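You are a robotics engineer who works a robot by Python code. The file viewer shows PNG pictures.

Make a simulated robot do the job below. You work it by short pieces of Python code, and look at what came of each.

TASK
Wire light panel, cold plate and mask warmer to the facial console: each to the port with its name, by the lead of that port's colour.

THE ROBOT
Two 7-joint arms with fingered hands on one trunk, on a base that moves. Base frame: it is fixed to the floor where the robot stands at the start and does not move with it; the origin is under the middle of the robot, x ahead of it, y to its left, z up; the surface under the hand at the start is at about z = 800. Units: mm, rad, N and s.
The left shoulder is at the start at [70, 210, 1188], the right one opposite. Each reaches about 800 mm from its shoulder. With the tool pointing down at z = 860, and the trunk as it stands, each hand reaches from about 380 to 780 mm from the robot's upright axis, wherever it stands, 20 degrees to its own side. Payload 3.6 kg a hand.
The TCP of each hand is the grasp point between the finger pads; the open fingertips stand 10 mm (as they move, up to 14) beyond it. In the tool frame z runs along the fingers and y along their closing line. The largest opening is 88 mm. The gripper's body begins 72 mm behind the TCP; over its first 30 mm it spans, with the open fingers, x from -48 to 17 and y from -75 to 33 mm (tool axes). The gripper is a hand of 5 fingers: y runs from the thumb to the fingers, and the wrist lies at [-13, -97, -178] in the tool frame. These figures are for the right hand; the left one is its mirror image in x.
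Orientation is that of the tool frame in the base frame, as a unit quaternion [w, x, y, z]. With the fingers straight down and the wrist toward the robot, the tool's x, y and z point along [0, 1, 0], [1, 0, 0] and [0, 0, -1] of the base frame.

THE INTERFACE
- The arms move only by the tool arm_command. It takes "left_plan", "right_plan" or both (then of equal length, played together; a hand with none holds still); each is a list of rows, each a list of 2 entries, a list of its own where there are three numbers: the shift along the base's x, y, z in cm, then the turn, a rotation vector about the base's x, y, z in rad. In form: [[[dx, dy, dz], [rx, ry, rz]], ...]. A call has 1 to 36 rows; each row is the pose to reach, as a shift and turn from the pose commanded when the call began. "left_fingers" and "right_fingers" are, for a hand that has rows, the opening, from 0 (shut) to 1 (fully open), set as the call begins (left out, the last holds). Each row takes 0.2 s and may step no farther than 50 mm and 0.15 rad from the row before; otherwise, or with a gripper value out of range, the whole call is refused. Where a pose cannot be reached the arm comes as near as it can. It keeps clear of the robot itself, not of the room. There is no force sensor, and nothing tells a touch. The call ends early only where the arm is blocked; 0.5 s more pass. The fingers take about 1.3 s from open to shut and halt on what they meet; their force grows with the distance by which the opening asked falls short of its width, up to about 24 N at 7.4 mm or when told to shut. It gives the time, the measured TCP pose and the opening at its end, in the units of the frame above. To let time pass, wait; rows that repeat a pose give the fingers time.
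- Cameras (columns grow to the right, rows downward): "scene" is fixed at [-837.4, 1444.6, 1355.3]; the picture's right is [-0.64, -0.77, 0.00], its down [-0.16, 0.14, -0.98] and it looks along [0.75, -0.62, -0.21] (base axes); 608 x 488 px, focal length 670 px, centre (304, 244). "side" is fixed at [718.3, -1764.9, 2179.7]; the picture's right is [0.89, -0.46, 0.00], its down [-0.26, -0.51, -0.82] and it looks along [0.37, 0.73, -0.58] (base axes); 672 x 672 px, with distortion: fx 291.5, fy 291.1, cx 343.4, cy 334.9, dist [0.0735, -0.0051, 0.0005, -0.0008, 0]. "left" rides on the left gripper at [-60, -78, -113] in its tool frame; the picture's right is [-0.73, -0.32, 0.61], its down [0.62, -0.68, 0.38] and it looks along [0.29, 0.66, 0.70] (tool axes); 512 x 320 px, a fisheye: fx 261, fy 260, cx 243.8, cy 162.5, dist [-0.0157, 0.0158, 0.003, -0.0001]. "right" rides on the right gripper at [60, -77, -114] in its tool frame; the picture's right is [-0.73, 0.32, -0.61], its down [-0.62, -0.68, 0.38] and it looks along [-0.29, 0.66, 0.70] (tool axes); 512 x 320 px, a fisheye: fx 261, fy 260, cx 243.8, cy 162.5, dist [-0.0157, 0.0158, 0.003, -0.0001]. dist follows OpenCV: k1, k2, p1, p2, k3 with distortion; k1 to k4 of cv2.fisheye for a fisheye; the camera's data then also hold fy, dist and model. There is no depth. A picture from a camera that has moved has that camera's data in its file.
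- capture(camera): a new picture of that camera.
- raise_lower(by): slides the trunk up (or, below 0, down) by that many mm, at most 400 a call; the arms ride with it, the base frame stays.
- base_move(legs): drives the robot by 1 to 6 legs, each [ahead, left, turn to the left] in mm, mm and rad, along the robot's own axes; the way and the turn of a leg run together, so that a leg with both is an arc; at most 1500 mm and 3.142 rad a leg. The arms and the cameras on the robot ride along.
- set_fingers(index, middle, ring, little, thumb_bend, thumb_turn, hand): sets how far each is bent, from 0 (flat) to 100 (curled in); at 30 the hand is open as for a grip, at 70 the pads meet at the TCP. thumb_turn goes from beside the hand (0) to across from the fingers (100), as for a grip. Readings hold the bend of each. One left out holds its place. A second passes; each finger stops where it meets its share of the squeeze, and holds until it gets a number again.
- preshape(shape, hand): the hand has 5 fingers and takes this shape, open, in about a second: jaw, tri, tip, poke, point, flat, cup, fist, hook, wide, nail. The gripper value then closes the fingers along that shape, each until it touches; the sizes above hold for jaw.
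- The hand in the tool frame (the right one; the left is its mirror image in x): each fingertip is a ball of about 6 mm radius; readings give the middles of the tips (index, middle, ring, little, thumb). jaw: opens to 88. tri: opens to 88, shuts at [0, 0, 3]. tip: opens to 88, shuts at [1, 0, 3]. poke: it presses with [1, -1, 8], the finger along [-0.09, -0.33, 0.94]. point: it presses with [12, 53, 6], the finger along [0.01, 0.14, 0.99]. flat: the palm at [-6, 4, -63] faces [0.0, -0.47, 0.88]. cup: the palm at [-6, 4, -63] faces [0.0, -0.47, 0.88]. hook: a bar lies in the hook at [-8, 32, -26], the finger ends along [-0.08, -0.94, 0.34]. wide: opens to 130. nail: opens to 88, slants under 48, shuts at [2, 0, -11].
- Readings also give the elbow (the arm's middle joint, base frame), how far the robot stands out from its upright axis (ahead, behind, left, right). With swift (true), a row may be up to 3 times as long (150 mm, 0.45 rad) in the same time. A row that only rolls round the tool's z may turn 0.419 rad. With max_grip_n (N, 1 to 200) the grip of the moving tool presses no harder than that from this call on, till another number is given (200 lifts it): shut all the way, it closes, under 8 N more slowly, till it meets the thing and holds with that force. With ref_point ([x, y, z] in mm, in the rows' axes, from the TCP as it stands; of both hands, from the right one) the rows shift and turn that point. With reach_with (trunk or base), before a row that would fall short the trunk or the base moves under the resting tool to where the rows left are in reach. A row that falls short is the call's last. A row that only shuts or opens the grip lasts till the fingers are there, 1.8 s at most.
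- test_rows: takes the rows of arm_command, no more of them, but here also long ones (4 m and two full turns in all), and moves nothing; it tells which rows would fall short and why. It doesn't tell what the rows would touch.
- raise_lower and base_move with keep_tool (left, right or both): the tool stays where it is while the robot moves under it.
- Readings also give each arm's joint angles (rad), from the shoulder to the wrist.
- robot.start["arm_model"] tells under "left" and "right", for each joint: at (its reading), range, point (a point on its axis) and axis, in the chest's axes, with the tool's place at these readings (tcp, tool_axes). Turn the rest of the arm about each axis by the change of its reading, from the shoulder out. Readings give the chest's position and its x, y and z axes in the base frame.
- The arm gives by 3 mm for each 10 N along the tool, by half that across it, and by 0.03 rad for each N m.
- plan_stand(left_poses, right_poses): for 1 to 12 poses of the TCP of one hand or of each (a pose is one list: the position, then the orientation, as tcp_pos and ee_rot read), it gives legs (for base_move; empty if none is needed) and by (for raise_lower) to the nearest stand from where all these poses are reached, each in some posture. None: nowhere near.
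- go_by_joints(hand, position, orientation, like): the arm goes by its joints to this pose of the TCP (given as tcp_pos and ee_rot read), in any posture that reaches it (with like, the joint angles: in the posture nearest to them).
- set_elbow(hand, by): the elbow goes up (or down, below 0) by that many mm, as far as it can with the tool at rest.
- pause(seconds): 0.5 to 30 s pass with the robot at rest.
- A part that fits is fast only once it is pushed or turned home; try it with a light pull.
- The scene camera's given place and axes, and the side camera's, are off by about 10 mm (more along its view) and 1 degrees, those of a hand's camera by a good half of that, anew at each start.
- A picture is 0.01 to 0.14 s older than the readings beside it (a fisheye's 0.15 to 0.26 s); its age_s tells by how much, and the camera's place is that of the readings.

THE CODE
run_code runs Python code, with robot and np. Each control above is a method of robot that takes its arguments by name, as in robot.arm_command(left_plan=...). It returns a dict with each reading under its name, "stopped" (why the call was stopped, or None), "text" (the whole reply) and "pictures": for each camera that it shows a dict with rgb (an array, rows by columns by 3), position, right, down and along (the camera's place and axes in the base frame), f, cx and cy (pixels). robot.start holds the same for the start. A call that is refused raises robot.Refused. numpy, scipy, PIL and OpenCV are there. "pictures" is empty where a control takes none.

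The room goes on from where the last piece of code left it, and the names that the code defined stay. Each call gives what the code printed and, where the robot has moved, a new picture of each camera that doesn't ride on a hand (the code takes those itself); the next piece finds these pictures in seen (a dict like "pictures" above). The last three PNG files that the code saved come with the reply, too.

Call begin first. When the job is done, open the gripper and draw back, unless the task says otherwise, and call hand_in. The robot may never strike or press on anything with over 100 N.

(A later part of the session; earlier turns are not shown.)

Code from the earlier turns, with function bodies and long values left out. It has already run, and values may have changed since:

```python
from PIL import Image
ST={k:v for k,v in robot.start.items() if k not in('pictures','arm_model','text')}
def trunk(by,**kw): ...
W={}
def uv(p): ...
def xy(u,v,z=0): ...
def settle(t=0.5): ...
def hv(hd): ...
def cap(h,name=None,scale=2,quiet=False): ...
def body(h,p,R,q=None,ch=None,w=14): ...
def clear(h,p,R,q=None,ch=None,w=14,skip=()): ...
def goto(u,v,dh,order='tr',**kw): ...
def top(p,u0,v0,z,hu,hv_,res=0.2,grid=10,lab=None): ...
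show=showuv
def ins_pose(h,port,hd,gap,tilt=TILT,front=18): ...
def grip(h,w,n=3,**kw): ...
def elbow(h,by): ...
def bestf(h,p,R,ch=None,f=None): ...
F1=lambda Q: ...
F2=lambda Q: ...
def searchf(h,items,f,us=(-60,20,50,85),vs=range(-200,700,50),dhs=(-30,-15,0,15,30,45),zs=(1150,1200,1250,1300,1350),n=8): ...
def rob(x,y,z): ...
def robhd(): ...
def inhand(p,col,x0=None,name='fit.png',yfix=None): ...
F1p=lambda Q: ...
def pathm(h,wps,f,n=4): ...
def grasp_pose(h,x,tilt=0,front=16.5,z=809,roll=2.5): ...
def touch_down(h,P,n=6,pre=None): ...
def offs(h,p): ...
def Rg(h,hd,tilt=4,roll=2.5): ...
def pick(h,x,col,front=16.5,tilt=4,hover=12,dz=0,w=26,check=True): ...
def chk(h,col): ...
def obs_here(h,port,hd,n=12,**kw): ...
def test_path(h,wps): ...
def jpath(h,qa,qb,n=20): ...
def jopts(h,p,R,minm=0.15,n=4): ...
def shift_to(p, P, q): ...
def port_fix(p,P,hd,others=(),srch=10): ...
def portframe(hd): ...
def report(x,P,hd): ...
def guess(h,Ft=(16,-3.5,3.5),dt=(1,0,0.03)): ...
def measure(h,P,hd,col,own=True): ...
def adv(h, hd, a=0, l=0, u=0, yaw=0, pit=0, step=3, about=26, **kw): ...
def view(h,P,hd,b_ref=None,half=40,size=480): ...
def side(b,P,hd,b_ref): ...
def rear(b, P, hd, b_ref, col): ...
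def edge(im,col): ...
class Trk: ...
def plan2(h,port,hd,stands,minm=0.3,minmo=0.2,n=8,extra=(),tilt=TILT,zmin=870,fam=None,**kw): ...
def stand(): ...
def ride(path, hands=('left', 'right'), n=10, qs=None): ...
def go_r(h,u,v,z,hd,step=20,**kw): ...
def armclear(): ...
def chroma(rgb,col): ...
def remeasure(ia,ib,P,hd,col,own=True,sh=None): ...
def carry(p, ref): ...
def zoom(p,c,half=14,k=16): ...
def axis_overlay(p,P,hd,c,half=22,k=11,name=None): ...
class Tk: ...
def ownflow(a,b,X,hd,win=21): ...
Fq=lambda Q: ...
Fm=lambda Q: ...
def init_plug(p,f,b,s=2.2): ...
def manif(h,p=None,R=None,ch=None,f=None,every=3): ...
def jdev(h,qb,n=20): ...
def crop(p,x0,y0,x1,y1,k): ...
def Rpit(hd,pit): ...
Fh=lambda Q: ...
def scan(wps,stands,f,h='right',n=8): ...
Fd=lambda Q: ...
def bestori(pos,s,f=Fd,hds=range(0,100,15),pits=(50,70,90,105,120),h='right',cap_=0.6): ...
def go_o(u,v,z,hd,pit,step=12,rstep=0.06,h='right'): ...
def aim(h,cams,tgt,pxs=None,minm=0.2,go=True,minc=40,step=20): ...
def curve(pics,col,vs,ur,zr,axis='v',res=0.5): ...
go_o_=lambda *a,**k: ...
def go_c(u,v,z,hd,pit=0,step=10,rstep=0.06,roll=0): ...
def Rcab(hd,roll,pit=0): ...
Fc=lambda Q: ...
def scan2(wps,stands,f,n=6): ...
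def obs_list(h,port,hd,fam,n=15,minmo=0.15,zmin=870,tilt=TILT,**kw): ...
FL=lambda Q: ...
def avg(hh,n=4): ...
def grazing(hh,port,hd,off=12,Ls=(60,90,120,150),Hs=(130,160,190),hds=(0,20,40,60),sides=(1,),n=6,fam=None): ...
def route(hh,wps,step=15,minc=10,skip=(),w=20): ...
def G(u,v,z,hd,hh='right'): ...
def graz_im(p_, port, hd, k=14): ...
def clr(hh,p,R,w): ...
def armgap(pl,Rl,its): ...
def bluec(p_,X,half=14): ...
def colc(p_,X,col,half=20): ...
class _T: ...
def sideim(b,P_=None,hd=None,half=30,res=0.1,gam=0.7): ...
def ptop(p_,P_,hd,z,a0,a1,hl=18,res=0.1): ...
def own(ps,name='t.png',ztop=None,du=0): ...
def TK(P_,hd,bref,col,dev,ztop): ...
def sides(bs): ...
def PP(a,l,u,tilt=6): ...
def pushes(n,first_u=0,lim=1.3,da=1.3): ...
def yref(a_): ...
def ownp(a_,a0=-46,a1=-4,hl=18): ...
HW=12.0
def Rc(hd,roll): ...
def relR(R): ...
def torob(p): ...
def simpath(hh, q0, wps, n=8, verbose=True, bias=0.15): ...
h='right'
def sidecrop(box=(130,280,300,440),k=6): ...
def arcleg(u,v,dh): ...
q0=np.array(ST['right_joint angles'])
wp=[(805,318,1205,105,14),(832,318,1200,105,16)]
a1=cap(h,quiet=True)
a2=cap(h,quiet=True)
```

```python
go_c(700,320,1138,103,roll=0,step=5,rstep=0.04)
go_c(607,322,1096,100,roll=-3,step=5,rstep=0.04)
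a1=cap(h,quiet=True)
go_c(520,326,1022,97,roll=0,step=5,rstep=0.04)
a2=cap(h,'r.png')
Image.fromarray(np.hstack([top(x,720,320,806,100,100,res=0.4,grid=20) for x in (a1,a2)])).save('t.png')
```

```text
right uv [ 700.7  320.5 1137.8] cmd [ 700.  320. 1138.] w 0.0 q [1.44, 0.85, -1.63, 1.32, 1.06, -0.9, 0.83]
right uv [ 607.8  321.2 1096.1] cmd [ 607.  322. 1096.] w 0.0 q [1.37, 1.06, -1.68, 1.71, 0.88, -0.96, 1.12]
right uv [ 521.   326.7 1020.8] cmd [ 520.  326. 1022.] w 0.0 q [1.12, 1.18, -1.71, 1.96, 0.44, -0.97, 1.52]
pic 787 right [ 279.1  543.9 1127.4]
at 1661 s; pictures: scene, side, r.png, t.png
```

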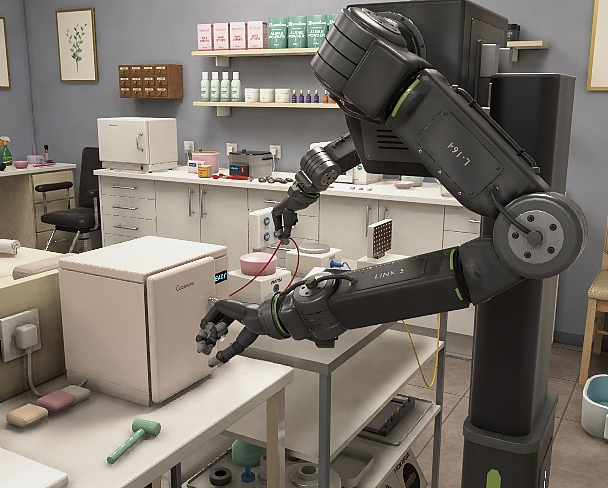

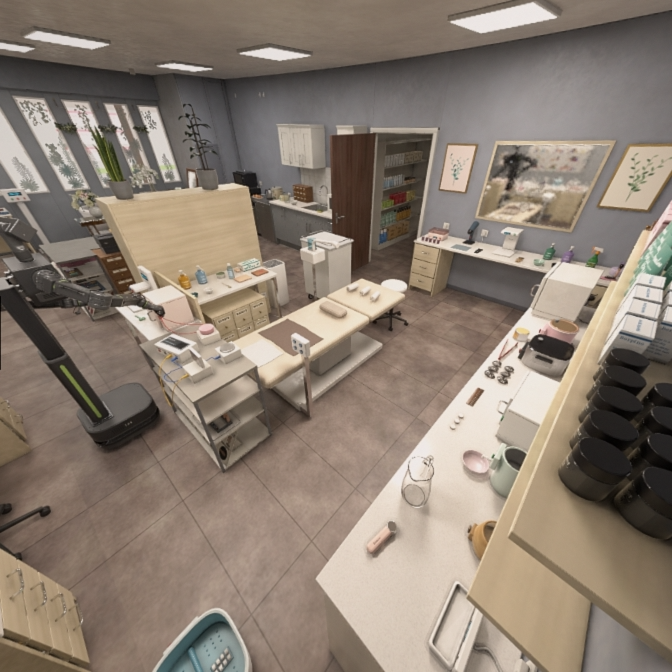

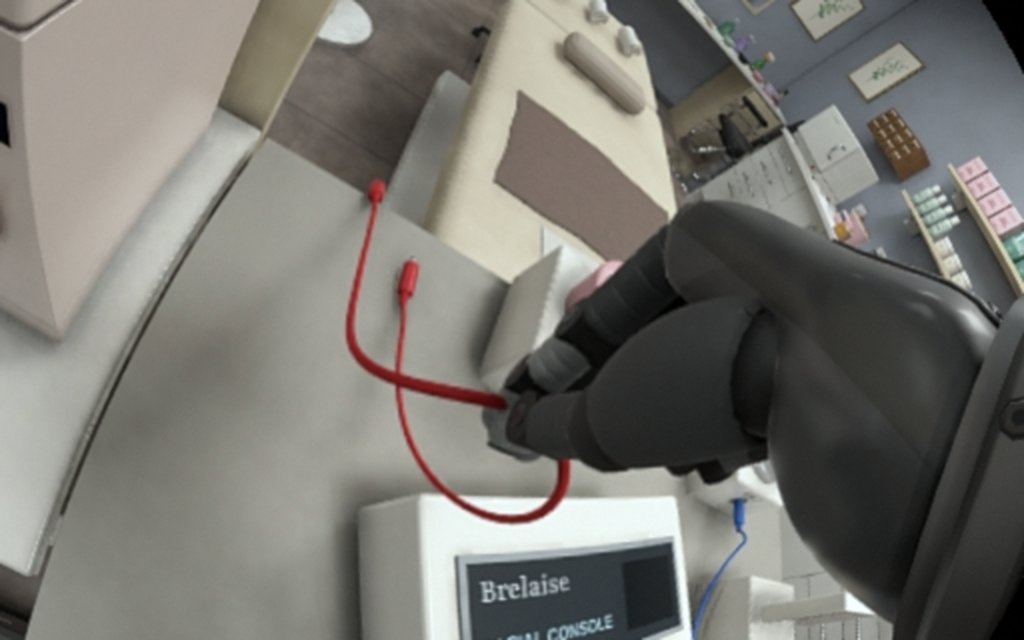

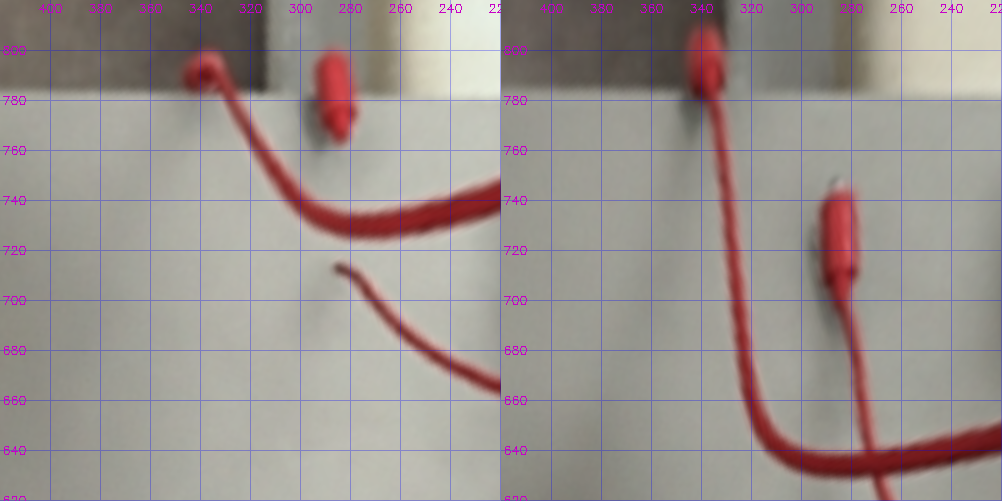

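```python
go_c(485,330,1008,96,roll=0,step=4,rstep=0.04)
a1=cap(h,quiet=True)
goto(-60,705,0,keep_tool='right')
show(h)
go_c(430,335,945,92,roll=0,step=5,rstep=0.04)
a2=cap(h,'r.png')
Image.fromarray(np.hstack([top(x,700,320,806,120,100,res=0.4,grid=20) for x in (a1,a2)])).save('t.png')
```

```text
right uv [ 484.6  330.  1009. ] cmd [ 485.  330. 1008.] w 0.0 q [1.1, 1.22, -1.77, 2.06, 0.34, -1.01, 1.63]
base None [-315.1, 634.7, 0.382]
 at uv [-60.6 706. ] dh 0.386987773997447
right uv [ 486.2  331.7 1008. ] cmd None w 0.0 q [1.22, 1.11, -1.77, 1.6, 0.65, -0.73, 1.31]
right uv [429.5 336.6 947.4] cmd [430. 335. 945.] w 0.0 q [1.0, 1.13, -1.74, 1.66, 0.35, -0.75, 1.62]
pic 789 right [ 196.   526.3 1051.4]
at 1670 s; pictures: scene, side, r.png, t.png
```

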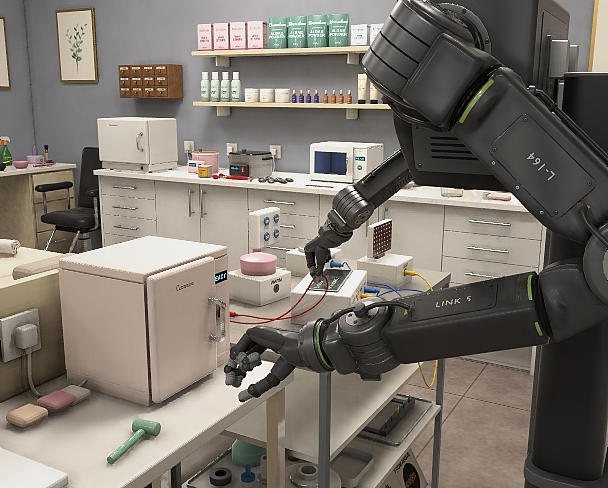

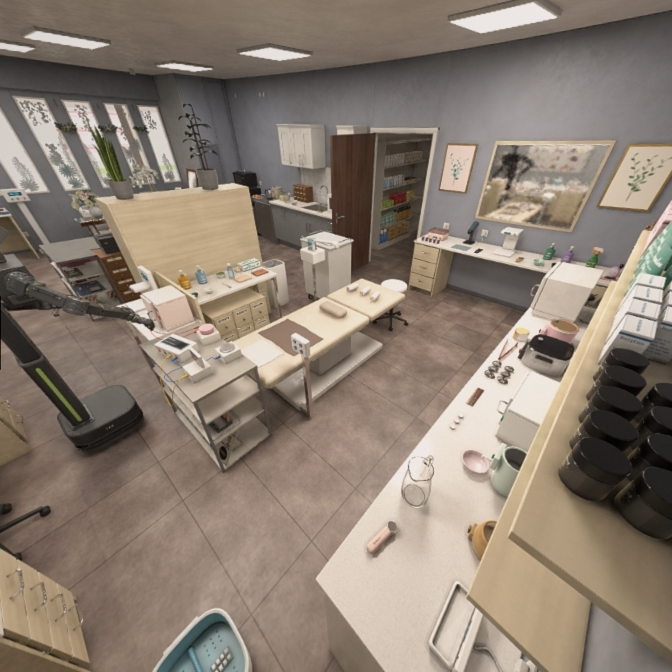

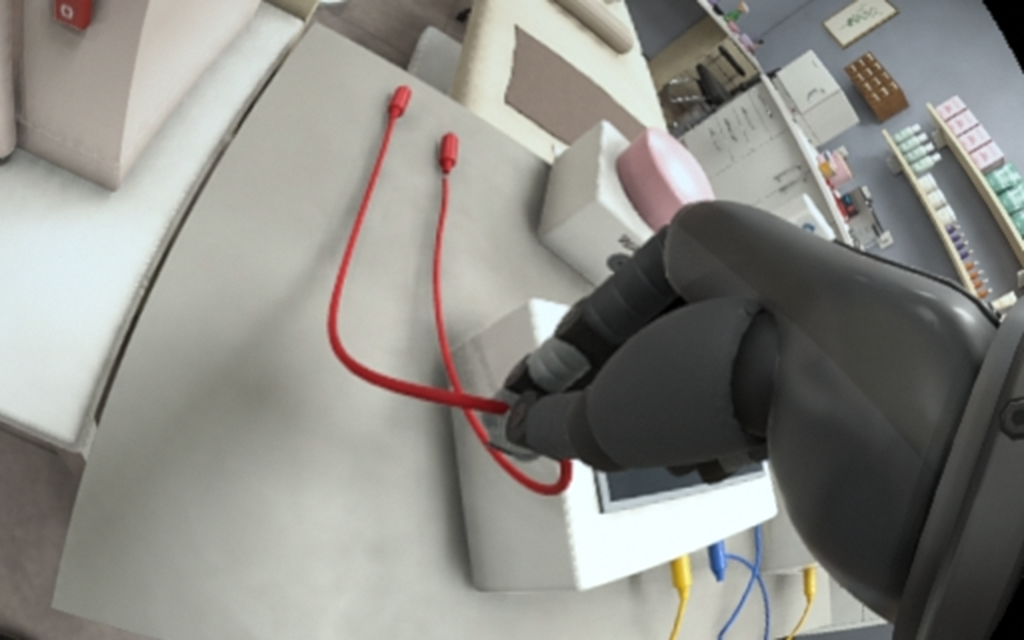

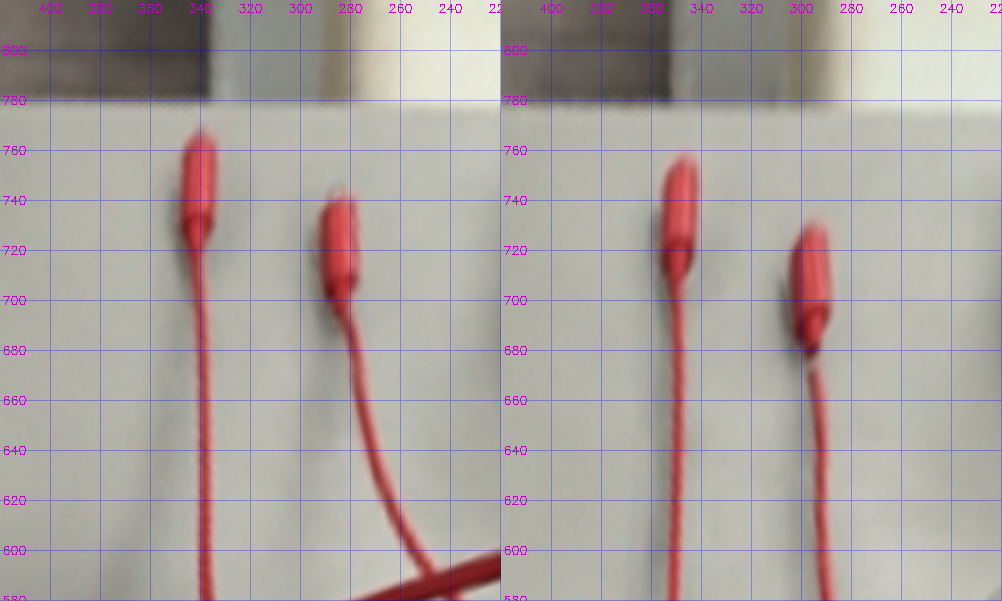

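```python
wp=[(360,338,885,88,5),(295,340,835,84,10)]
print(test_path(h,[(xy(*w[:3]),Rcab(w[3],w[4])) for w in wp]))
for w in wp:
    print(clear(h,xy(*w[:3]),Rcab(w[3],w[4])))
    go_c(*w[:4],roll=w[4],step=5,rstep=0.04)
a2=cap(h,'r.png')
Image.fromarray(top(a2,520,330,806,240,130,res=0.5,grid=20)).save('t.png')
```

```text
every row is in reach
[(61.0, 'console', 23), (74.0, 'table', 12), (161.0, 'ltable', 0)]
right uv [361.8 340.3 886.1] cmd [360. 338. 885.] w 0.0 q [0.74, 1.11, -1.73, 1.7, -0.09, -0.87, 2.04]
[(35.0, 'table', 0), (102.0, 'console', 20), (166.0, 'ltable', 0)]
right uv [295.  341.8 835.9] cmd [295. 340. 835.] w 0.0 q [0.54, 1.04, -1.77, 1.65, -0.37, -1.04, 2.35]
pic 790 right [ 60.4 495.2 927.7]
at 1678 s; pictures: scene, side, r.png, t.png
```

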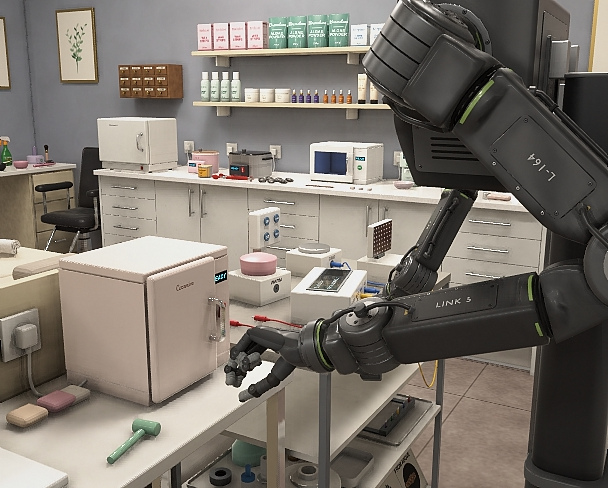

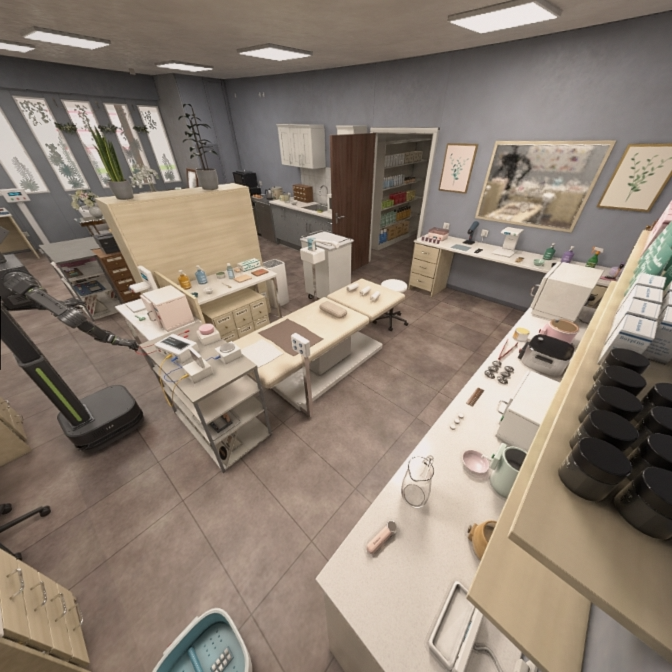

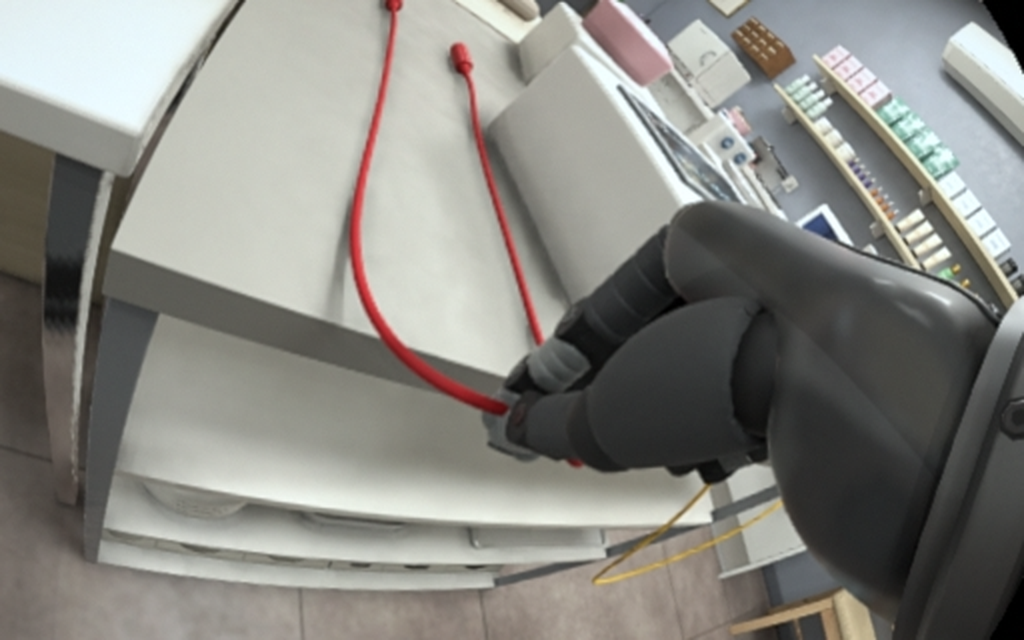

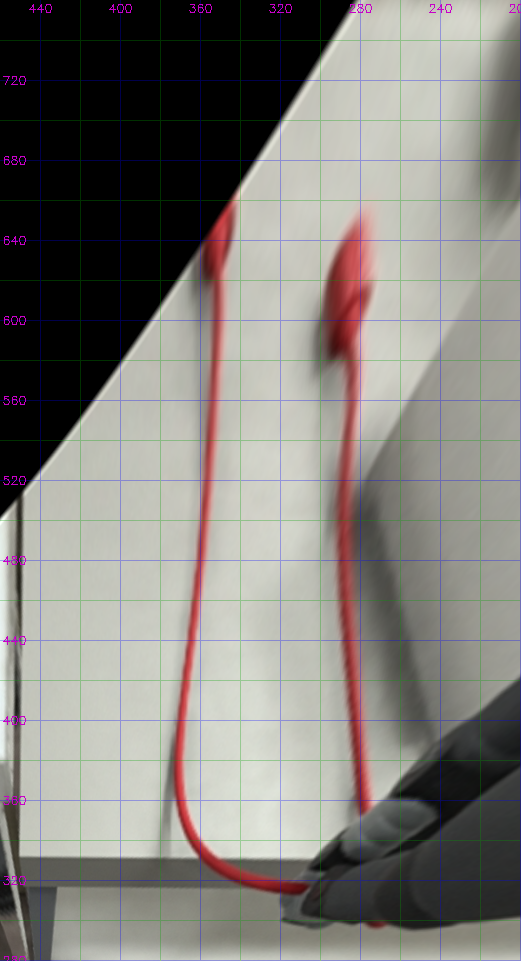

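```python
go_c(297,340,822,84,roll=10,step=4)
grip(h,15,n=4)
a1=cap(h,quiet=True)
grip(h,50,n=5)
a2=cap(h,quiet=True)
go_c(300,340,900,84,roll=5,step=6)
a3=cap(h,quiet=True)
S=np.vstack([np.hstack([a1['rgb'],a2['rgb']]),np.hstack([a3['rgb'],a3['rgb']*0])])
Image.fromarray(S).save('s.png')
```

```text
right uv [298.1 341.1 823.7] cmd [297. 340. 822.] w 0.0 q [0.53, 1.0, -1.76, 1.59, -0.38, -1.02, 2.36]
grip 16.3 [63.0, 63.0, 95.0, 96.0, 63.0, 100.0] [7.5, 13.8, 3.1] [-7.0, 13.7, 3.1] [0.0, -14.3, 2.0]
grip 47.8 [48.0, 48.0, 95.0, 96.0, 49.0, 100.0] [6.5, 30.9, 2.9] [-6.9, 31.1, 2.8] [-0.2, -32.4, 1.6]
right uv [299.8 340.5 900.6] cmd [300. 340. 900.] w 47.8 q [0.66, 1.22, -1.75, 1.91, -0.18, -1.03, 2.15]
at 1686 s; pictures: scene, side, s.png
```

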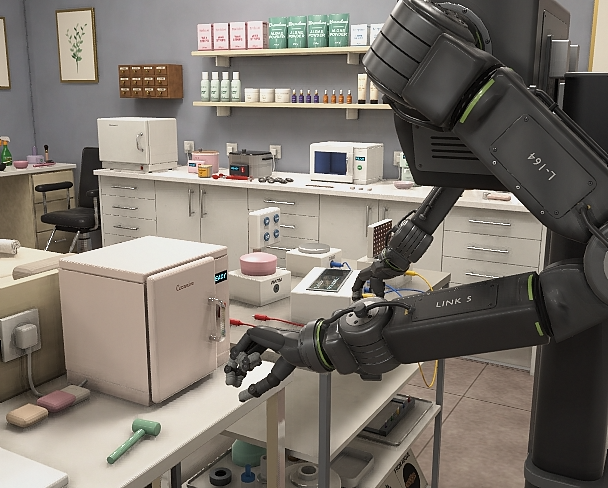

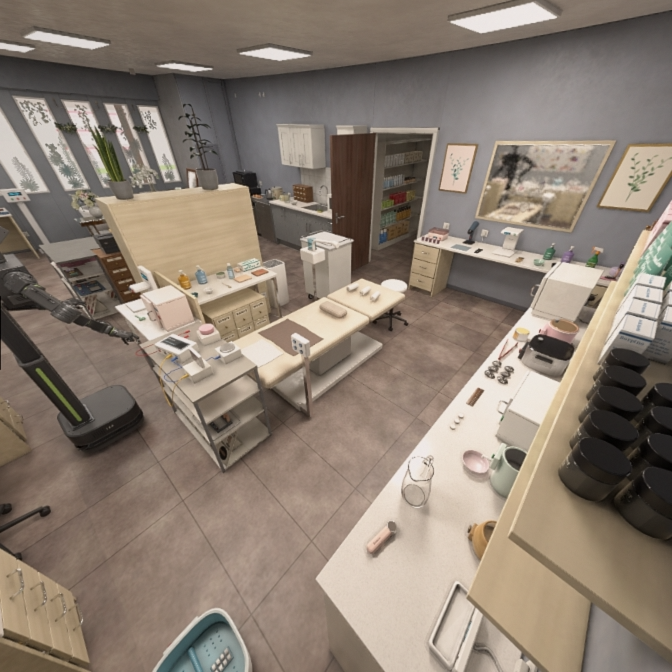

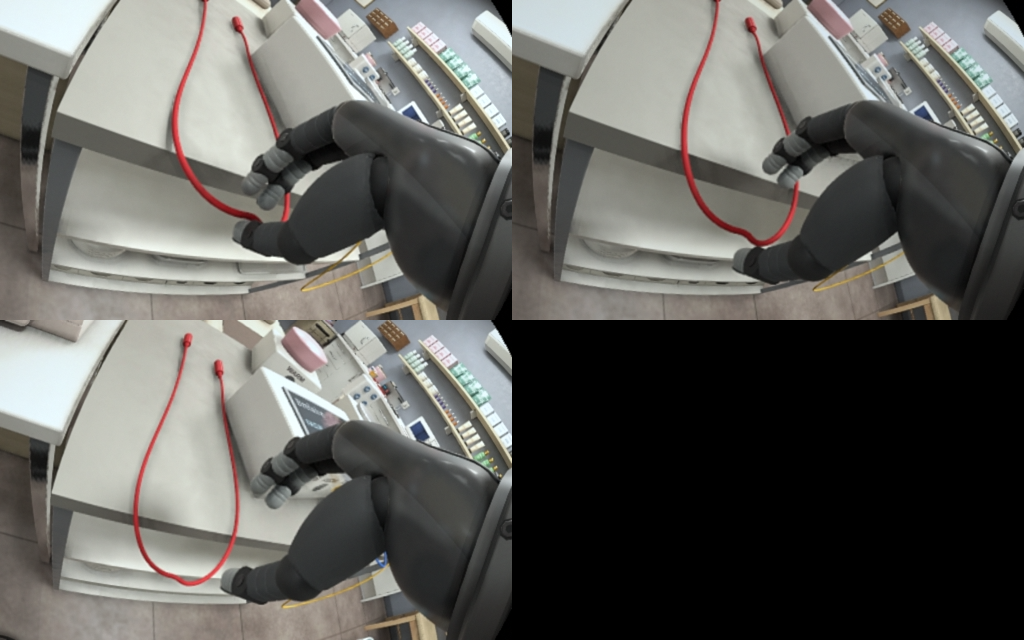

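```python
grip(h,25,n=3)
print(test_path(h,[(xy(400,340,1000),Rcab(80,0)),(xy(540,300,1000),Rcab(80,0))]))
go_c(400,340,1000,80,step=15); go_c(540,300,1000,80,step=15)
a=cap(h,'r.png')
Image.fromarray(top(a,620,270,806,110,130,res=0.3,grid=20)).save('t.png')
print(HW, uv(W['wPort']))
for gap in (16,12,6,0):
    p,R=ins_pose(h,W['wPort'],HW,gap)
    print(gap,uv(p),clear(h,p,R,w=10))
print(body(h,p,R,w=10)[0].shape if isinstance(body(h,p,R,w=10),tuple) else len(body(h,p,R,w=10)))
```

```text
grip 22.3 [58.0, 58.0, 95.0, 96.0, 60.0, 100.0] [6.8, 18.7, 4.0] [-6.7, 18.3, 4.2] [-0.1, -19.3, 3.2]
every row is in reach
right uv [401.1 341.6 999.4] cmd [ 400.  340. 1000.] w 22.4 q [0.94, 1.23, -1.57, 1.92, 0.4, -1.07, 1.72]
right uv [541.8 301.1 998.2] cmd [ 540.  300. 1000.] w 22.4 q [1.11, 0.92, -1.57, 1.26, 0.7, -0.84, 1.34]
pic 794 right [ 324.8  553.  1105.6]
12.0 [654. 136. 840.]
16 [620.5 141.6 844. ] [(-8.0, 'console', 23), (18.0, 'warm', 4), (32.0, 'pot', 16)]
12 [624.4 141.  844. ] [(-5.0, 'console', 23), (14.0, 'warm', 4), (28.0, 'pot', 16)]
6 [630.3 140.  844. ] [(1.0, 'console', 23), (8.0, 'warm', 4), (22.0, 'pot', 16)]
0 [636.2 139.  844. ] [(2.0, 'warm', 4), (6.0, 'console', 23), (17.0, 'pot', 16)]
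(37, 3)
at 1693 s; pictures: scene, side, r.png, t.png
```

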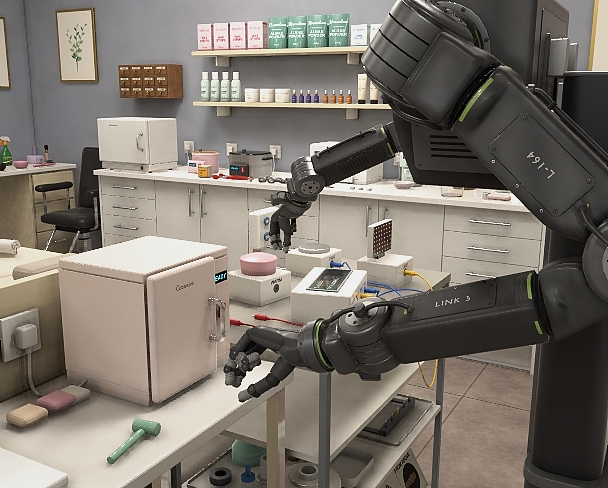

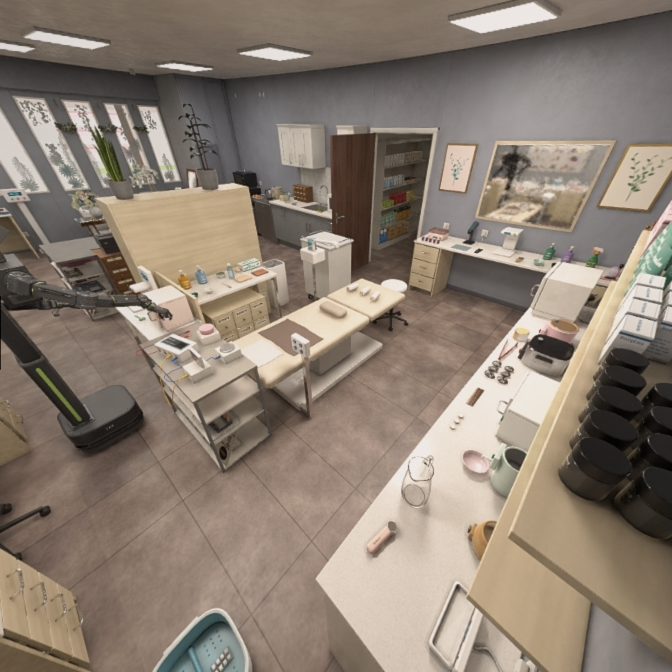

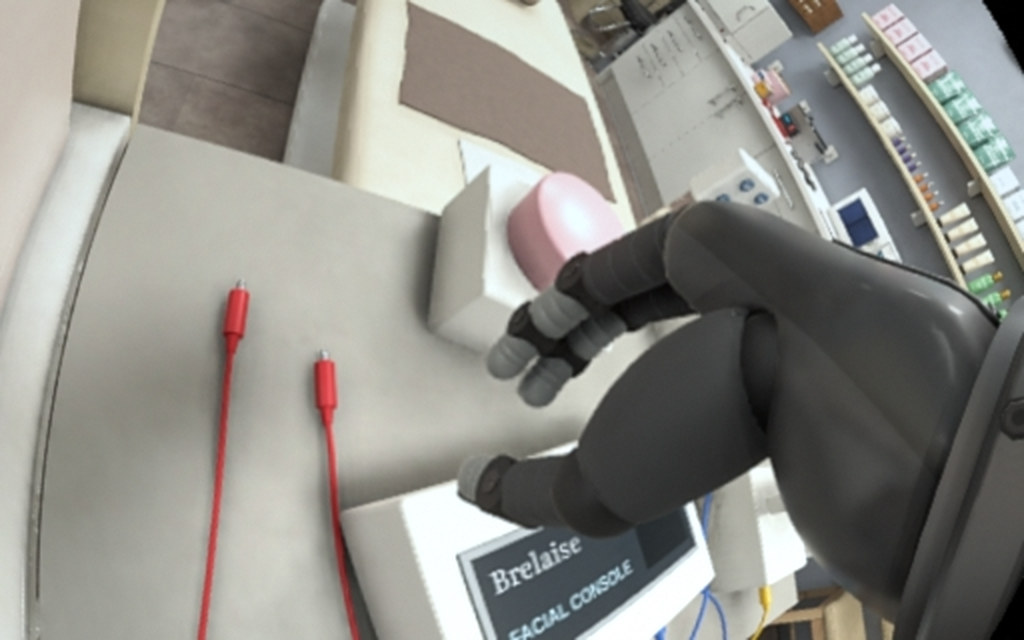

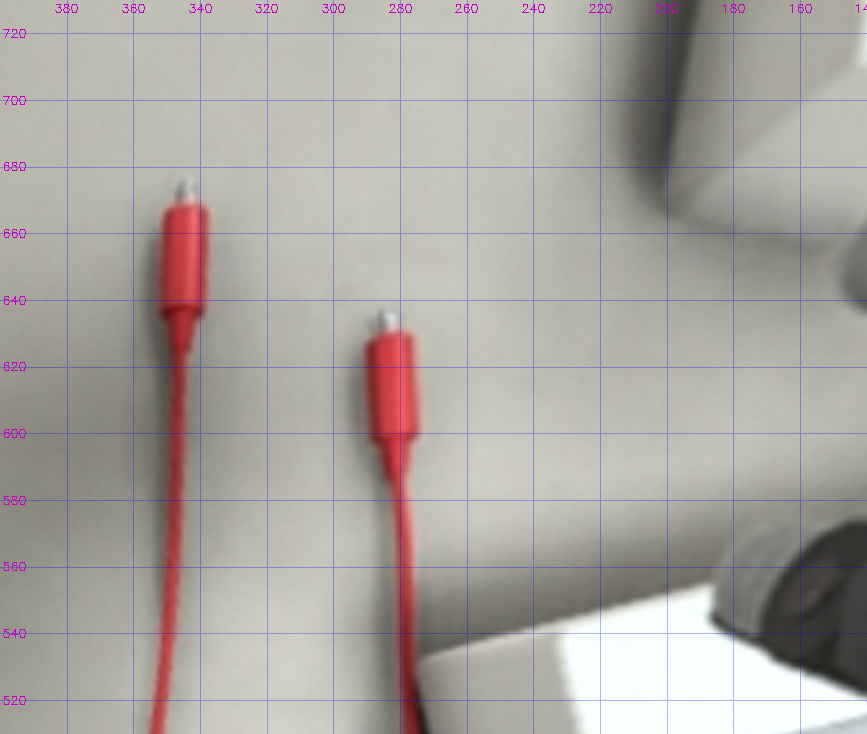

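```python
dW=hv(HW)
print(dW, uv(W['wPort']+dW*15))
Pn=W['wPort']+dW*15
items=[(xy(611,282,810),Rg(h,22)),(xy(611,282,860),Rg(h,22)),ins_pose(h,Pn,HW,16),ins_pose(h,Pn,HW,-3),(xy(648,344,810),Rg(h,20)),(xy(630,140,940),Rg(h,HW))]
res=searchf(h,items,Fm,us=(0,30,55),vs=range(500,900,50),dhs=(-15,-8,0,8),zs=(1100,1150,1200,1250),n=10)
print(res)
```

```text
[1.  0.2 0. ] [668.8 133.5 840. ]
(0.12, (55, 600, 0, 1250), [0.16, 0.12, 0.28, 0.28, 0.16, 0.12], [1.4, 0.4, -2.4, 1.1, 1.3, -1.2, 2.6])
(0.11, (55, 650, 8, 1250), [0.2, 0.11, 0.31, 0.35, 0.19, 0.13], [1.4, 0.7, -2.4, 1.3, 1.1, -1.2, 2.6])
(0.11, (30, 600, 8, 1250), [0.17, 0.12, 0.29, 0.29, 0.15, 0.11], [1.4, 0.6, -2.3, 1.2, 1.2, -1.2, 2.6])
(0.1, (55, 700, 8, 1200), [0.17, 0.1, 0.3, 0.34, 0.14, 0.12], [1.5, 0.9, -2.3, 1.4, 1.1, -1.2, 2.5])
(0.09, (55, 750, 8, 1150), [0.16, 0.09, 0.29, 0.33, 0.13, 0.11], [1.7, 1.0, -2.4, 1.4, 1.1, -1.2, 2.3])
(0.09, (55, 700, 0, 1150), [0.15, 0.09, 0.25, 0.25, 0.12, 0.09], [1.7, 0.7, -2.4, 1.4, 1.2, -1.3, 2.4])
(0.09, (55, 650, 0, 1200), [0.15, 0.09, 0.25, 0.27, 0.12, 0.1], [1.6, 0.6, -2.3, 1.3, 1.2, -1.3, 2.5])
(0.09, (55, 600, -8, 1200), [0.14, 0.09, 0.2, 0.23, 0.09, 0.09], [1.5, 0.2, -2.4, 1.1, 1.3, -1.3, 2.5])
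(0.08, (55, 650, -8, 1150), [0.14, 0.09, 0.19, 0.22, 0.1, 0.08], [1.7, 0.4, -2.4, 1.2, 1.4, -1.3, 2.4])
(0.08, (55, 600, 8, 1250), [0.17, 0.12, 0.26, 0.27, 0.14, 0.08], [1.5, 0.6, -2.4, 1.3, 1.2, -1.2, 2.7])
[(0.12, (55, 600, 0, 1250), [0.16, 0.12, 0.28, 0.28, 0.16, 0.12], [1.4, 0.4, -2.4, 1.1, 1.3, -1.2, 2.6]), (0.11, (55, 650, 8, 1250), [0.2, 0.11, 0.31, 0.35, 0.19, 0.13], [1.4, 0.7, -2.4, 1.3, 1.1, -1.2, 2.6]), (0.11, (30, 600, 8, 1250), [0.17, 0.12, 0.29, 0.29, 0.15, 0.11], [1.4, 0.6, -2.3, 1.2, 1.2, -1.2, 2.6]), (0.1, (55, 700, 8, 1200), [0.17, 0.1, 0.3, 0.34, 0.14, 0.12], [1.5, 0.9, -2.3, 1.4, 1.1, -1.2, 2.5]), (0.09, (55, 750, 8, 1150), [0.16, 0.09, 0.29, 0.33, 0.13, 0.11], [1.7, 1.0, -2.4, 1.4, 1.1, -1.2, 2.3]), (0.09, (55, 700, 0, 1150), [0.15, 0.09, 0.25, 0.25, 0.12, 0.09], [1.7, 0.7, -2.4, 1.4, 1.2, -1.3, 2.4]), (0.09, (55, 650, 0, 1200), [0.15, 0.09, 0.25, 0.27, 0.12, 0.1], [1.6, 0.6, -2.3, 1.3, 1.2, -1.3, 2.5]), (0.09, (55, 600, -8, 1200), [0.14, 0.09, 0.2, 0.23, 0.09, 0.09], [1.5, 0.2, -2.4, 1.1, 1.3, -1.3, 2.5]), (0.08, (55, 650, -8, 1150), [0.14, 0.09, 0.19, 0.22, 0.1, 0.08], [1.7, 0.4, -2.4, 1.2, 1.4, -1.3, 2.4]), (0.08, (55, 600, 8, 1250), [0.17, 0.12, 0.26, 0.27, 0.14, 0.08], [1.5, 0.6, -2.4, 1.3, 1.2, -1.2, 2.7]), (0.08, (30, 650, 8, 1200), [0.17, 0.11, 0.26, 0.28, 0.14, 0.08], [1.6, 0.7, -2.4, 1.3, 1.2, -1.2, 2.5]), (0.08, (30, 550, 8, 1250), [0.15, 0.1, 0.23, 0.24, 0.13, 0.08], [1.5, 0.5, -2.4, 1.2, 1.3, -1.2, 2.7]), (0.07, (55, 750, 8, 1100), [0.09, 0.11, 0.22, 0.26, 0.07, 0.19], [1.9, 1.1, -2.5, 1.5, 1.1, -1.3, 2.3]), (0.07, (55, 550, 0, 1250), [0.15, 0.11, 0.23, 0.22, 0.11, 0.07], [1.4, 0.3, -2.4, 1.1, 1.3, -1.3, 2.6]), (0.07, (30, 600, 0, 1200), [0.15, 0.1, 0.21, 0.24, 0.11, 0.07], [1.5, 0.4, -2.4, 1.1, 1.3, -1.3, 2.5]), (0.06, (55, 600, 0, 1200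), [0.12, 0.09, 0.19, 0.22, 0.11, 0.06], [1.6, 0.4, -2.5, 1.3, 1.3, -1.3, 2.6]), (0.06, (30, 700, 8, 1150), [0.12, 0.06, 0.25, 0.27, 0.13, 0.08], [1.7, 0.9, -2.4, 1.4, 1.2, -1.2, 2.4]), (0.06, (30, 650, 0, 1150), [0.13, 0.1, 0.2, 0.23, 0.11, 0.06], [1.7, 0.5, -2.4, 1.3, 1.3, -1.3, 2.4]), (0.06, (30, 550, 0, 1200), [0.1, 0.06, 0.16, 0.19, 0.08, 0.06], [1.5, 0.3, -2.4, 1.1, 1.4, -1.3, 2.6]), (0.05, (55, 650, 8, 1200), [0.11, 0.05, 0.24, 0.24, 0.12, 0.06], [1.6, 0.8, -2.5, 1.4, 1.2, -1.2, 2.6]), (0.05, (55, 550, -8, 1200), [0.1, 0.1, 0.15, 0.18, 0.07, 0.05], [1.6, 0.1, -2.5, 1.1, 1.5, -1.3, 2.6]), (0.05, (0, 600, 8, 1200), [0.16, 0.11, 0.22, 0.25, 0.12, 0.05], [1.5, 0.6, -2.4, 1.1, 1.3, -1.2, 2.5]), (0.04, (55, 700, 8, 1150), [0.1, 0.04, 0.23, 0.23, 0.08, 0.18], [1.7, 1.0, -2.4, 1.5, 1.1, -1.3, 2.4]), (0.04, (55, 650, 0, 1150), [0.09, 0.04, 0.17, 0.2, 0.07, 0.04], [1.7, 0.6, -2.4, 1.4, 1.3, -1.3, 2.5]), (0.04, (30, 600, 8, 1200), [0.12, 0.06, 0.19, 0.23, 0.09, 0.04], [1.6, 0.6, -2.4, 1.3, 1.2, -1.3, 2.6]), (0.04, (30, 600, 0, 1150), [0.1, 0.05, 0.15, 0.17, 0.07, 0.04], [1.7, 0.4, -2.4, 1.3, 1.4, -1.3, 2.5]), (0.04, (30, 500, 8, 1250), [0.13, 0.08, 0.2, 0.19, 0.09, 0.04], [1.4, 0.3, -2.4, 1.1, 1.4, -1.3, 2.7]), (0.03, (55, 600, -8, 1150), [0.09, 0.08, 0.14, 0.18, 0.06, 0.03], [1.7, 0.3, -2.4, 1.2, 1.4, -1.3, 2.5]), (0.03, (55, 550, 8, 1250), [0.12, 0.07, 0.2, 0.21, 0.11, 0.03], [1.5, 0.5, -2.4, 1.3, 1.2, -1.3, 2.7]), (0.03, (55, 500, 0, 1250), [0.1, 0.07, 0.18, 0.17, 0.08, 0.03], [1.4, 0.2, -2.4, 1.1, 1.4, -1.3, 2.7]), (0.03, (30, 650, 8, 1150), [0.11, 0.05, 0.17, 0.22, 0.09, 0.03], [1.7, 0.8, -2.4, 1.4, 1.2, -1.3, 2.5]), (0.02, (55, 700, 0, 1100), [0.09, 0.03, 0.18, 0.19, 0.07, 0.02], [1.8, 0.7, -2.4, 1.4, 1.3, -1.3, 2.4]), (0.02, (55, 500, 8, 1250), [0.12, 0.09, 0.16, 0.18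, 0.09, 0.02], [1.5, 0.4, -2.4, 1.3, 1.4, -1.3, 2.8]), (0.02, (55, 500, 0, 1200), [0.07, 0.06, 0.13, 0.12, 0.06, 0.02], [1.6, 0.2, -2.5, 1.2, 1.5, -1.3, 2.7]), (0.02, (30, 550, 8, 1200), [0.1, 0.07, 0.14, 0.18, 0.09, 0.02], [1.6, 0.5, -2.5, 1.3, 1.4, -1.3, 2.7]), (0.02, (0, 550, 8, 1200), [0.12, 0.07, 0.18, 0.21, 0.08, 0.02], [1.5, 0.5, -2.4, 1.1, 1.4, -1.3, 2.5]), (0.02, (0, 500, 8, 1200), [0.09, 0.06, 0.13, 0.16, 0.04, 0.02], [1.6, 0.3, -2.5, 1.1, 1.5, -1.3, 2.6]), (0.01, (55, 650, -8, 1100), [0.09, 0.05, 0.13, 0.16, 0.06, 0.01], [1.8, 0.4, -2.4, 1.3, 1.4, -1.3, 2.4]), (0.01, (55, 600, 8, 1200), [0.12, 0.07, 0.19, 0.19, 0.1, 0.01], [1.6, 0.7, -2.4, 1.5, 1.2, -1.3, 2.7]), (0.01, (55, 600, 8, 1150), [0.07, 0.01, 0.12, 0.12, 0.05, 0.01], [1.8, 0.7, -2.5, 1.6, 1.3, -1.3, 2.7]), (0.01, (55, 550, 0, 1200), [0.11, 0.07, 0.17, 0.17, 0.07, 0.01], [1.6, 0.3, -2.4, 1.3, 1.4, -1.3, 2.7]), (0.01, (30, 700, 8, 1100), [0.06, 0.01, 0.16, 0.2, 0.08, 0.1], [1.9, 0.9, -2.5, 1.4, 1.3, -1.3, 2.4]), (0.01, (30, 650, 0, 1100), [0.1, 0.04, 0.14, 0.17, 0.07, 0.01], [1.8, 0.6, -2.5, 1.3, 1.4, -1.3, 2.4]), (0.01, (30, 500, 0, 1200), [0.1, 0.07, 0.12, 0.15, 0.02, 0.01], [1.6, 0.2, -2.5, 1.1, 1.5, -1.3, 2.6]), (0.01, (0, 550, 0, 1150), [0.1, 0.06, 0.13, 0.14, 0.01, 0.01], [1.6, 0.2, -2.5, 1.1, 1.5, -1.3, 2.4])]
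at 1693 s; pictures: none, as the robot has not moved
```

```python
res=searchf(h,items,Fm,us=(20,45,70),vs=range(450,850,50),dhs=(0,8,16,24),zs=(1230,1270,1310,1350),n=14)
print(robot.start['arm_model']['right']['joints'][5]['range'] if 'joints' in robot.start['arm_model']['right'] else robot.start['arm_model']['right'].keys())
```

```text
(0.22, (20, 550, 24, 1350), [0.29, 0.24, 0.43, 0.45, 0.28, 0.22], [1.1, 0.7, -2.2, 1.0, 1.2, -1.1, 2.7])
(0.19, (45, 550, 16, 1350), [0.25, 0.2, 0.4, 0.4, 0.25, 0.19], [1.1, 0.6, -2.2, 1.0, 1.2, -1.2, 2.7])
(0.16, (70, 650, 0, 1270), [0.22, 0.17, 0.34, 0.36, 0.19, 0.16], [1.4, 0.5, -2.3, 1.1, 1.1, -1.2, 2.6])
(0.16, (45, 650, 8, 1270), [0.25, 0.17, 0.38, 0.39, 0.21, 0.16], [1.4, 0.7, -2.3, 1.2, 1.1, -1.2, 2.6])
(0.16, (45, 600, 16, 1310), [0.27, 0.16, 0.36, 0.4, 0.23, 0.16], [1.3, 0.7, -2.3, 1.2, 1.1, -1.1, 2.7])
(0.16, (20, 600, 24, 1310), [0.3, 0.19, 0.44, 0.46, 0.26, 0.16], [1.2, 0.9, -2.3, 1.2, 1.1, -1.1, 2.7])
(0.15, (20, 700, 24, 1230), [0.28, 0.15, 0.44, 0.42, 0.23, 0.15], [1.4, 1.2, -2.3, 1.3, 1.0, -1.1, 2.5])
(0.15, (20, 650, 24, 1270), [0.26, 0.17, 0.44, 0.46, 0.23, 0.15], [1.3, 1.1, -2.2, 1.3, 1.1, -1.1, 2.6])
(0.13, (45, 650, 16, 1270), [0.22, 0.17, 0.37, 0.41, 0.19, 0.13], [1.3, 0.9, -2.2, 1.3, 1.0, -1.2, 2.6])
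(0.13, (20, 550, 16, 1310), [0.21, 0.16, 0.34, 0.34, 0.21, 0.13], [1.3, 0.6, -2.4, 1.0, 1.3, -1.2, 2.7])
(0.12, (70, 600, 0, 1270), [0.17, 0.12, 0.26, 0.3, 0.14, 0.12], [1.4, 0.4, -2.3, 1.2, 1.2, -1.2, 2.6])
(0.12, (45, 550, 16, 1310), [0.21, 0.16, 0.31, 0.34, 0.18, 0.12], [1.3, 0.6, -2.3, 1.2, 1.2, -1.2, 2.8])
(0.12, (45, 550, 8, 1310), [0.21, 0.13, 0.31, 0.32, 0.18, 0.12], [1.3, 0.4, -2.4, 1.0, 1.3, -1.2, 2.7])
(0.12, (20, 600, 16, 1270), [0.22, 0.15, 0.32, 0.34, 0.19, 0.12], [1.4, 0.8, -2.3, 1.2, 1.2, -1.2, 2.6])
dict_keys(['at', 'range', 'point', 'axis', 'slides', 'tcp', 'tool_axes'])
at 1693 s; pictures: none, as the robot has not moved
```

```python
print(ride([(-60,705,0,1400),(55,650,4,1400),(55,650,4,1270)],hands=('left',)))
q0=np.array(ST['right_joint angles'])
r=simpath(h,q0,[(540,300,1000,80,0,0,-60,705,0,1400),(620,290,960,70,0,0,-60,705,0,1400),(620,290,960,70,0,0,55,650,4,1400),(620,290,960,70,0,0,55,650,4,1270),(620,280,900,22,2.5,0,55,650,4,1270)])
```

```text
to [-60.0, 705.0, 0.0, 1400.0] left (273.0, 'ltable', 0, np.float64(0.0)) tcp [215. 962. 985.]
  to [55.0, 650.0, 4.0, 1400.0] left (201.0, 'cabinet', 4, np.float64(1.0)) tcp [311. 926. 985.]
  to [55.0, 650.0, 4.0, 1270.0] left (113.0, 'ltable', 0, np.float64(1.0)) tcp [311. 926. 855.]
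None
[620, 290, 960, 70, 0, 0, -60, 705, 0, 1400] m -1.00 jump 0.20 [1.1, 0.6, -1.5, 0.6, 0.8, -0.7, 1.1] (89.0, 'cabinet', 35)
[620, 290, 960, 70, 0, 0, 55, 650, 4, 1400] m 0.41 jump 0.36 [1.1, 1.0, -1.7, 1.4, 0.6, -1.0, 1.8] (87.0, 'cabinet', 35)
[620, 290, 960, 70, 0, 0, 55, 650, 4, 1270] m 0.21 jump 0.08 [1.4, 1.1, -1.8, 1.7, 0.8, -1.2, 1.7] (87.0, 'cabinet', 35)
[620, 280, 900, 22, 2.5, 0, 55, 650, 4, 1270] m 0.09 jump 0.26 [1.6, 0.7, -2.4, 1.3, 1.3, -1.3, 2.4] (55.0, 'console', 23)
at 1693 s; pictures: none, as the robot has not moved
```

```python
goto(55,650,4,keep_tool='right')
go_c(600,280,970,70,step=15)
trunk(-120,keep_tool='right')
show(h)
print(test_path(h,[G(630,240,930,22)]))
go_r(h,630,240,930,22,step=15)
a=cap(h,'r.png'); print(stand())
```

```text
base None [-197.2, 624.5, 0.447]
 at uv [ 45.4 653.3] dh 4.1112134423478
right uv [599.9 282.2 971.1] cmd [600. 280. 970.] w 22.4 q [0.99, 1.05, -1.57, 1.54, 0.52, -1.06, 1.74]
trunk None [-191.0, 625.7, 1275.4]
right uv [599.4 281.4 971.4] cmd None w 22.4 q [1.19, 1.2, -1.5, 1.79, 0.7, -1.28, 1.59]
every row is in reach
right uv [631.3 241.1 930. ] cmd [630. 240. 930.] w 22.4 q [1.49, 0.87, -2.03, 1.31, 1.02, -1.4, 2.31]
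pic 795 right [ 515.4  552.4 1037.1]
[  45.4  653.3    4.1 1277.1]
at 1704 s; pictures: scene, side, r.png
```

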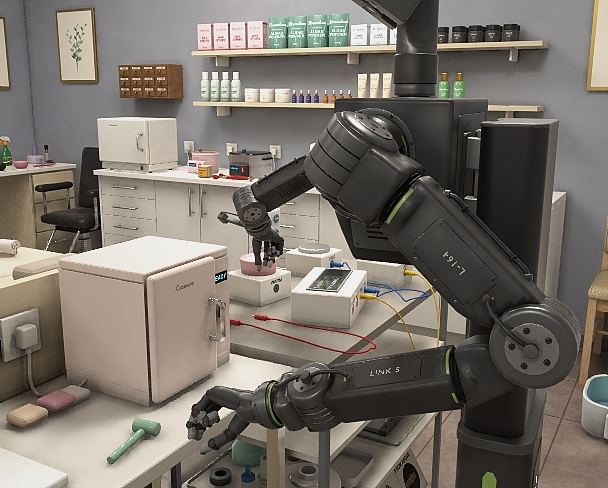

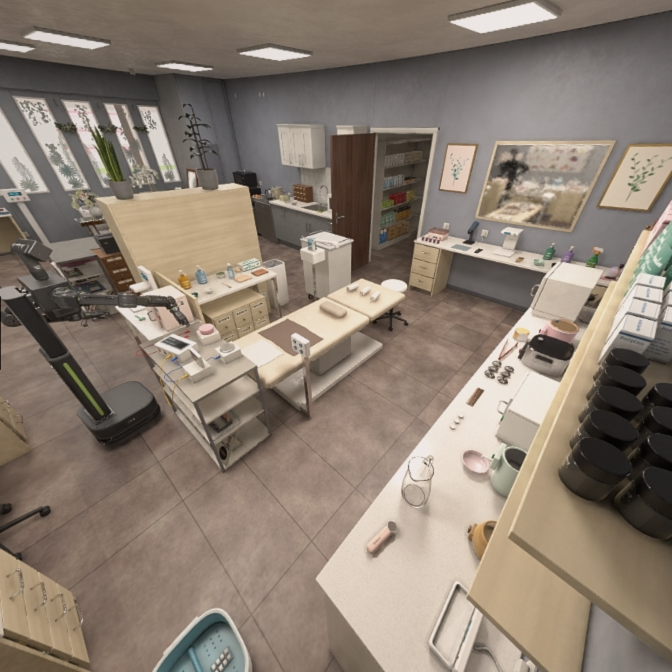

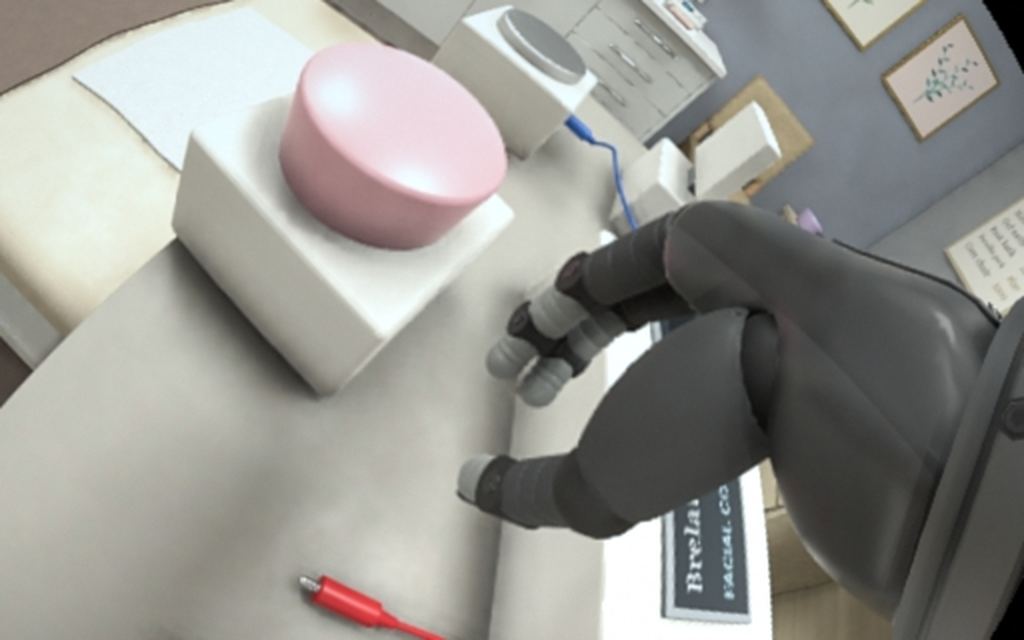

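```python
print(robot.start['arm_model']['right']['range'])
print(ST['right_elbow'])
elbow(h,40); show(h); print(ST['right_elbow'])
a=cap(h,quiet=True)
t1=top(a,700,130,872,110,110,res=0.35,grid=10)
t2=top(a,600,170,885,110,110,res=0.35,grid=10)
Image.fromarray(np.hstack([t1,t2])).save('t.png')
```

```text
[[-1.15192, 2.96706], [-0.40143, 2.56563], [-2.56563, 2.56563], [0.03491, 2.51327], [-2.86234, 2.86234], [-1.41372, 1.41372], [-3.00197, 3.00197]]
[250.8, 367.6, 1246.6]
None {}
right uv [630.9 239.5 930.2] cmd [630. 240. 930.] w 22.4 q [1.7, 0.75, -2.44, 1.31, 1.25, -1.23, 2.39]
 elbow [ 389.7  272.1 1283.2]
right uv [630.9 239.5 930.2] cmd [630. 240. 930.] w 22.4 q [1.7, 0.75, -2.44, 1.31, 1.25, -1.23, 2.39]
[262.9, 396.0, 1283.2]
at 1705 s; pictures: scene, side, t.png
```

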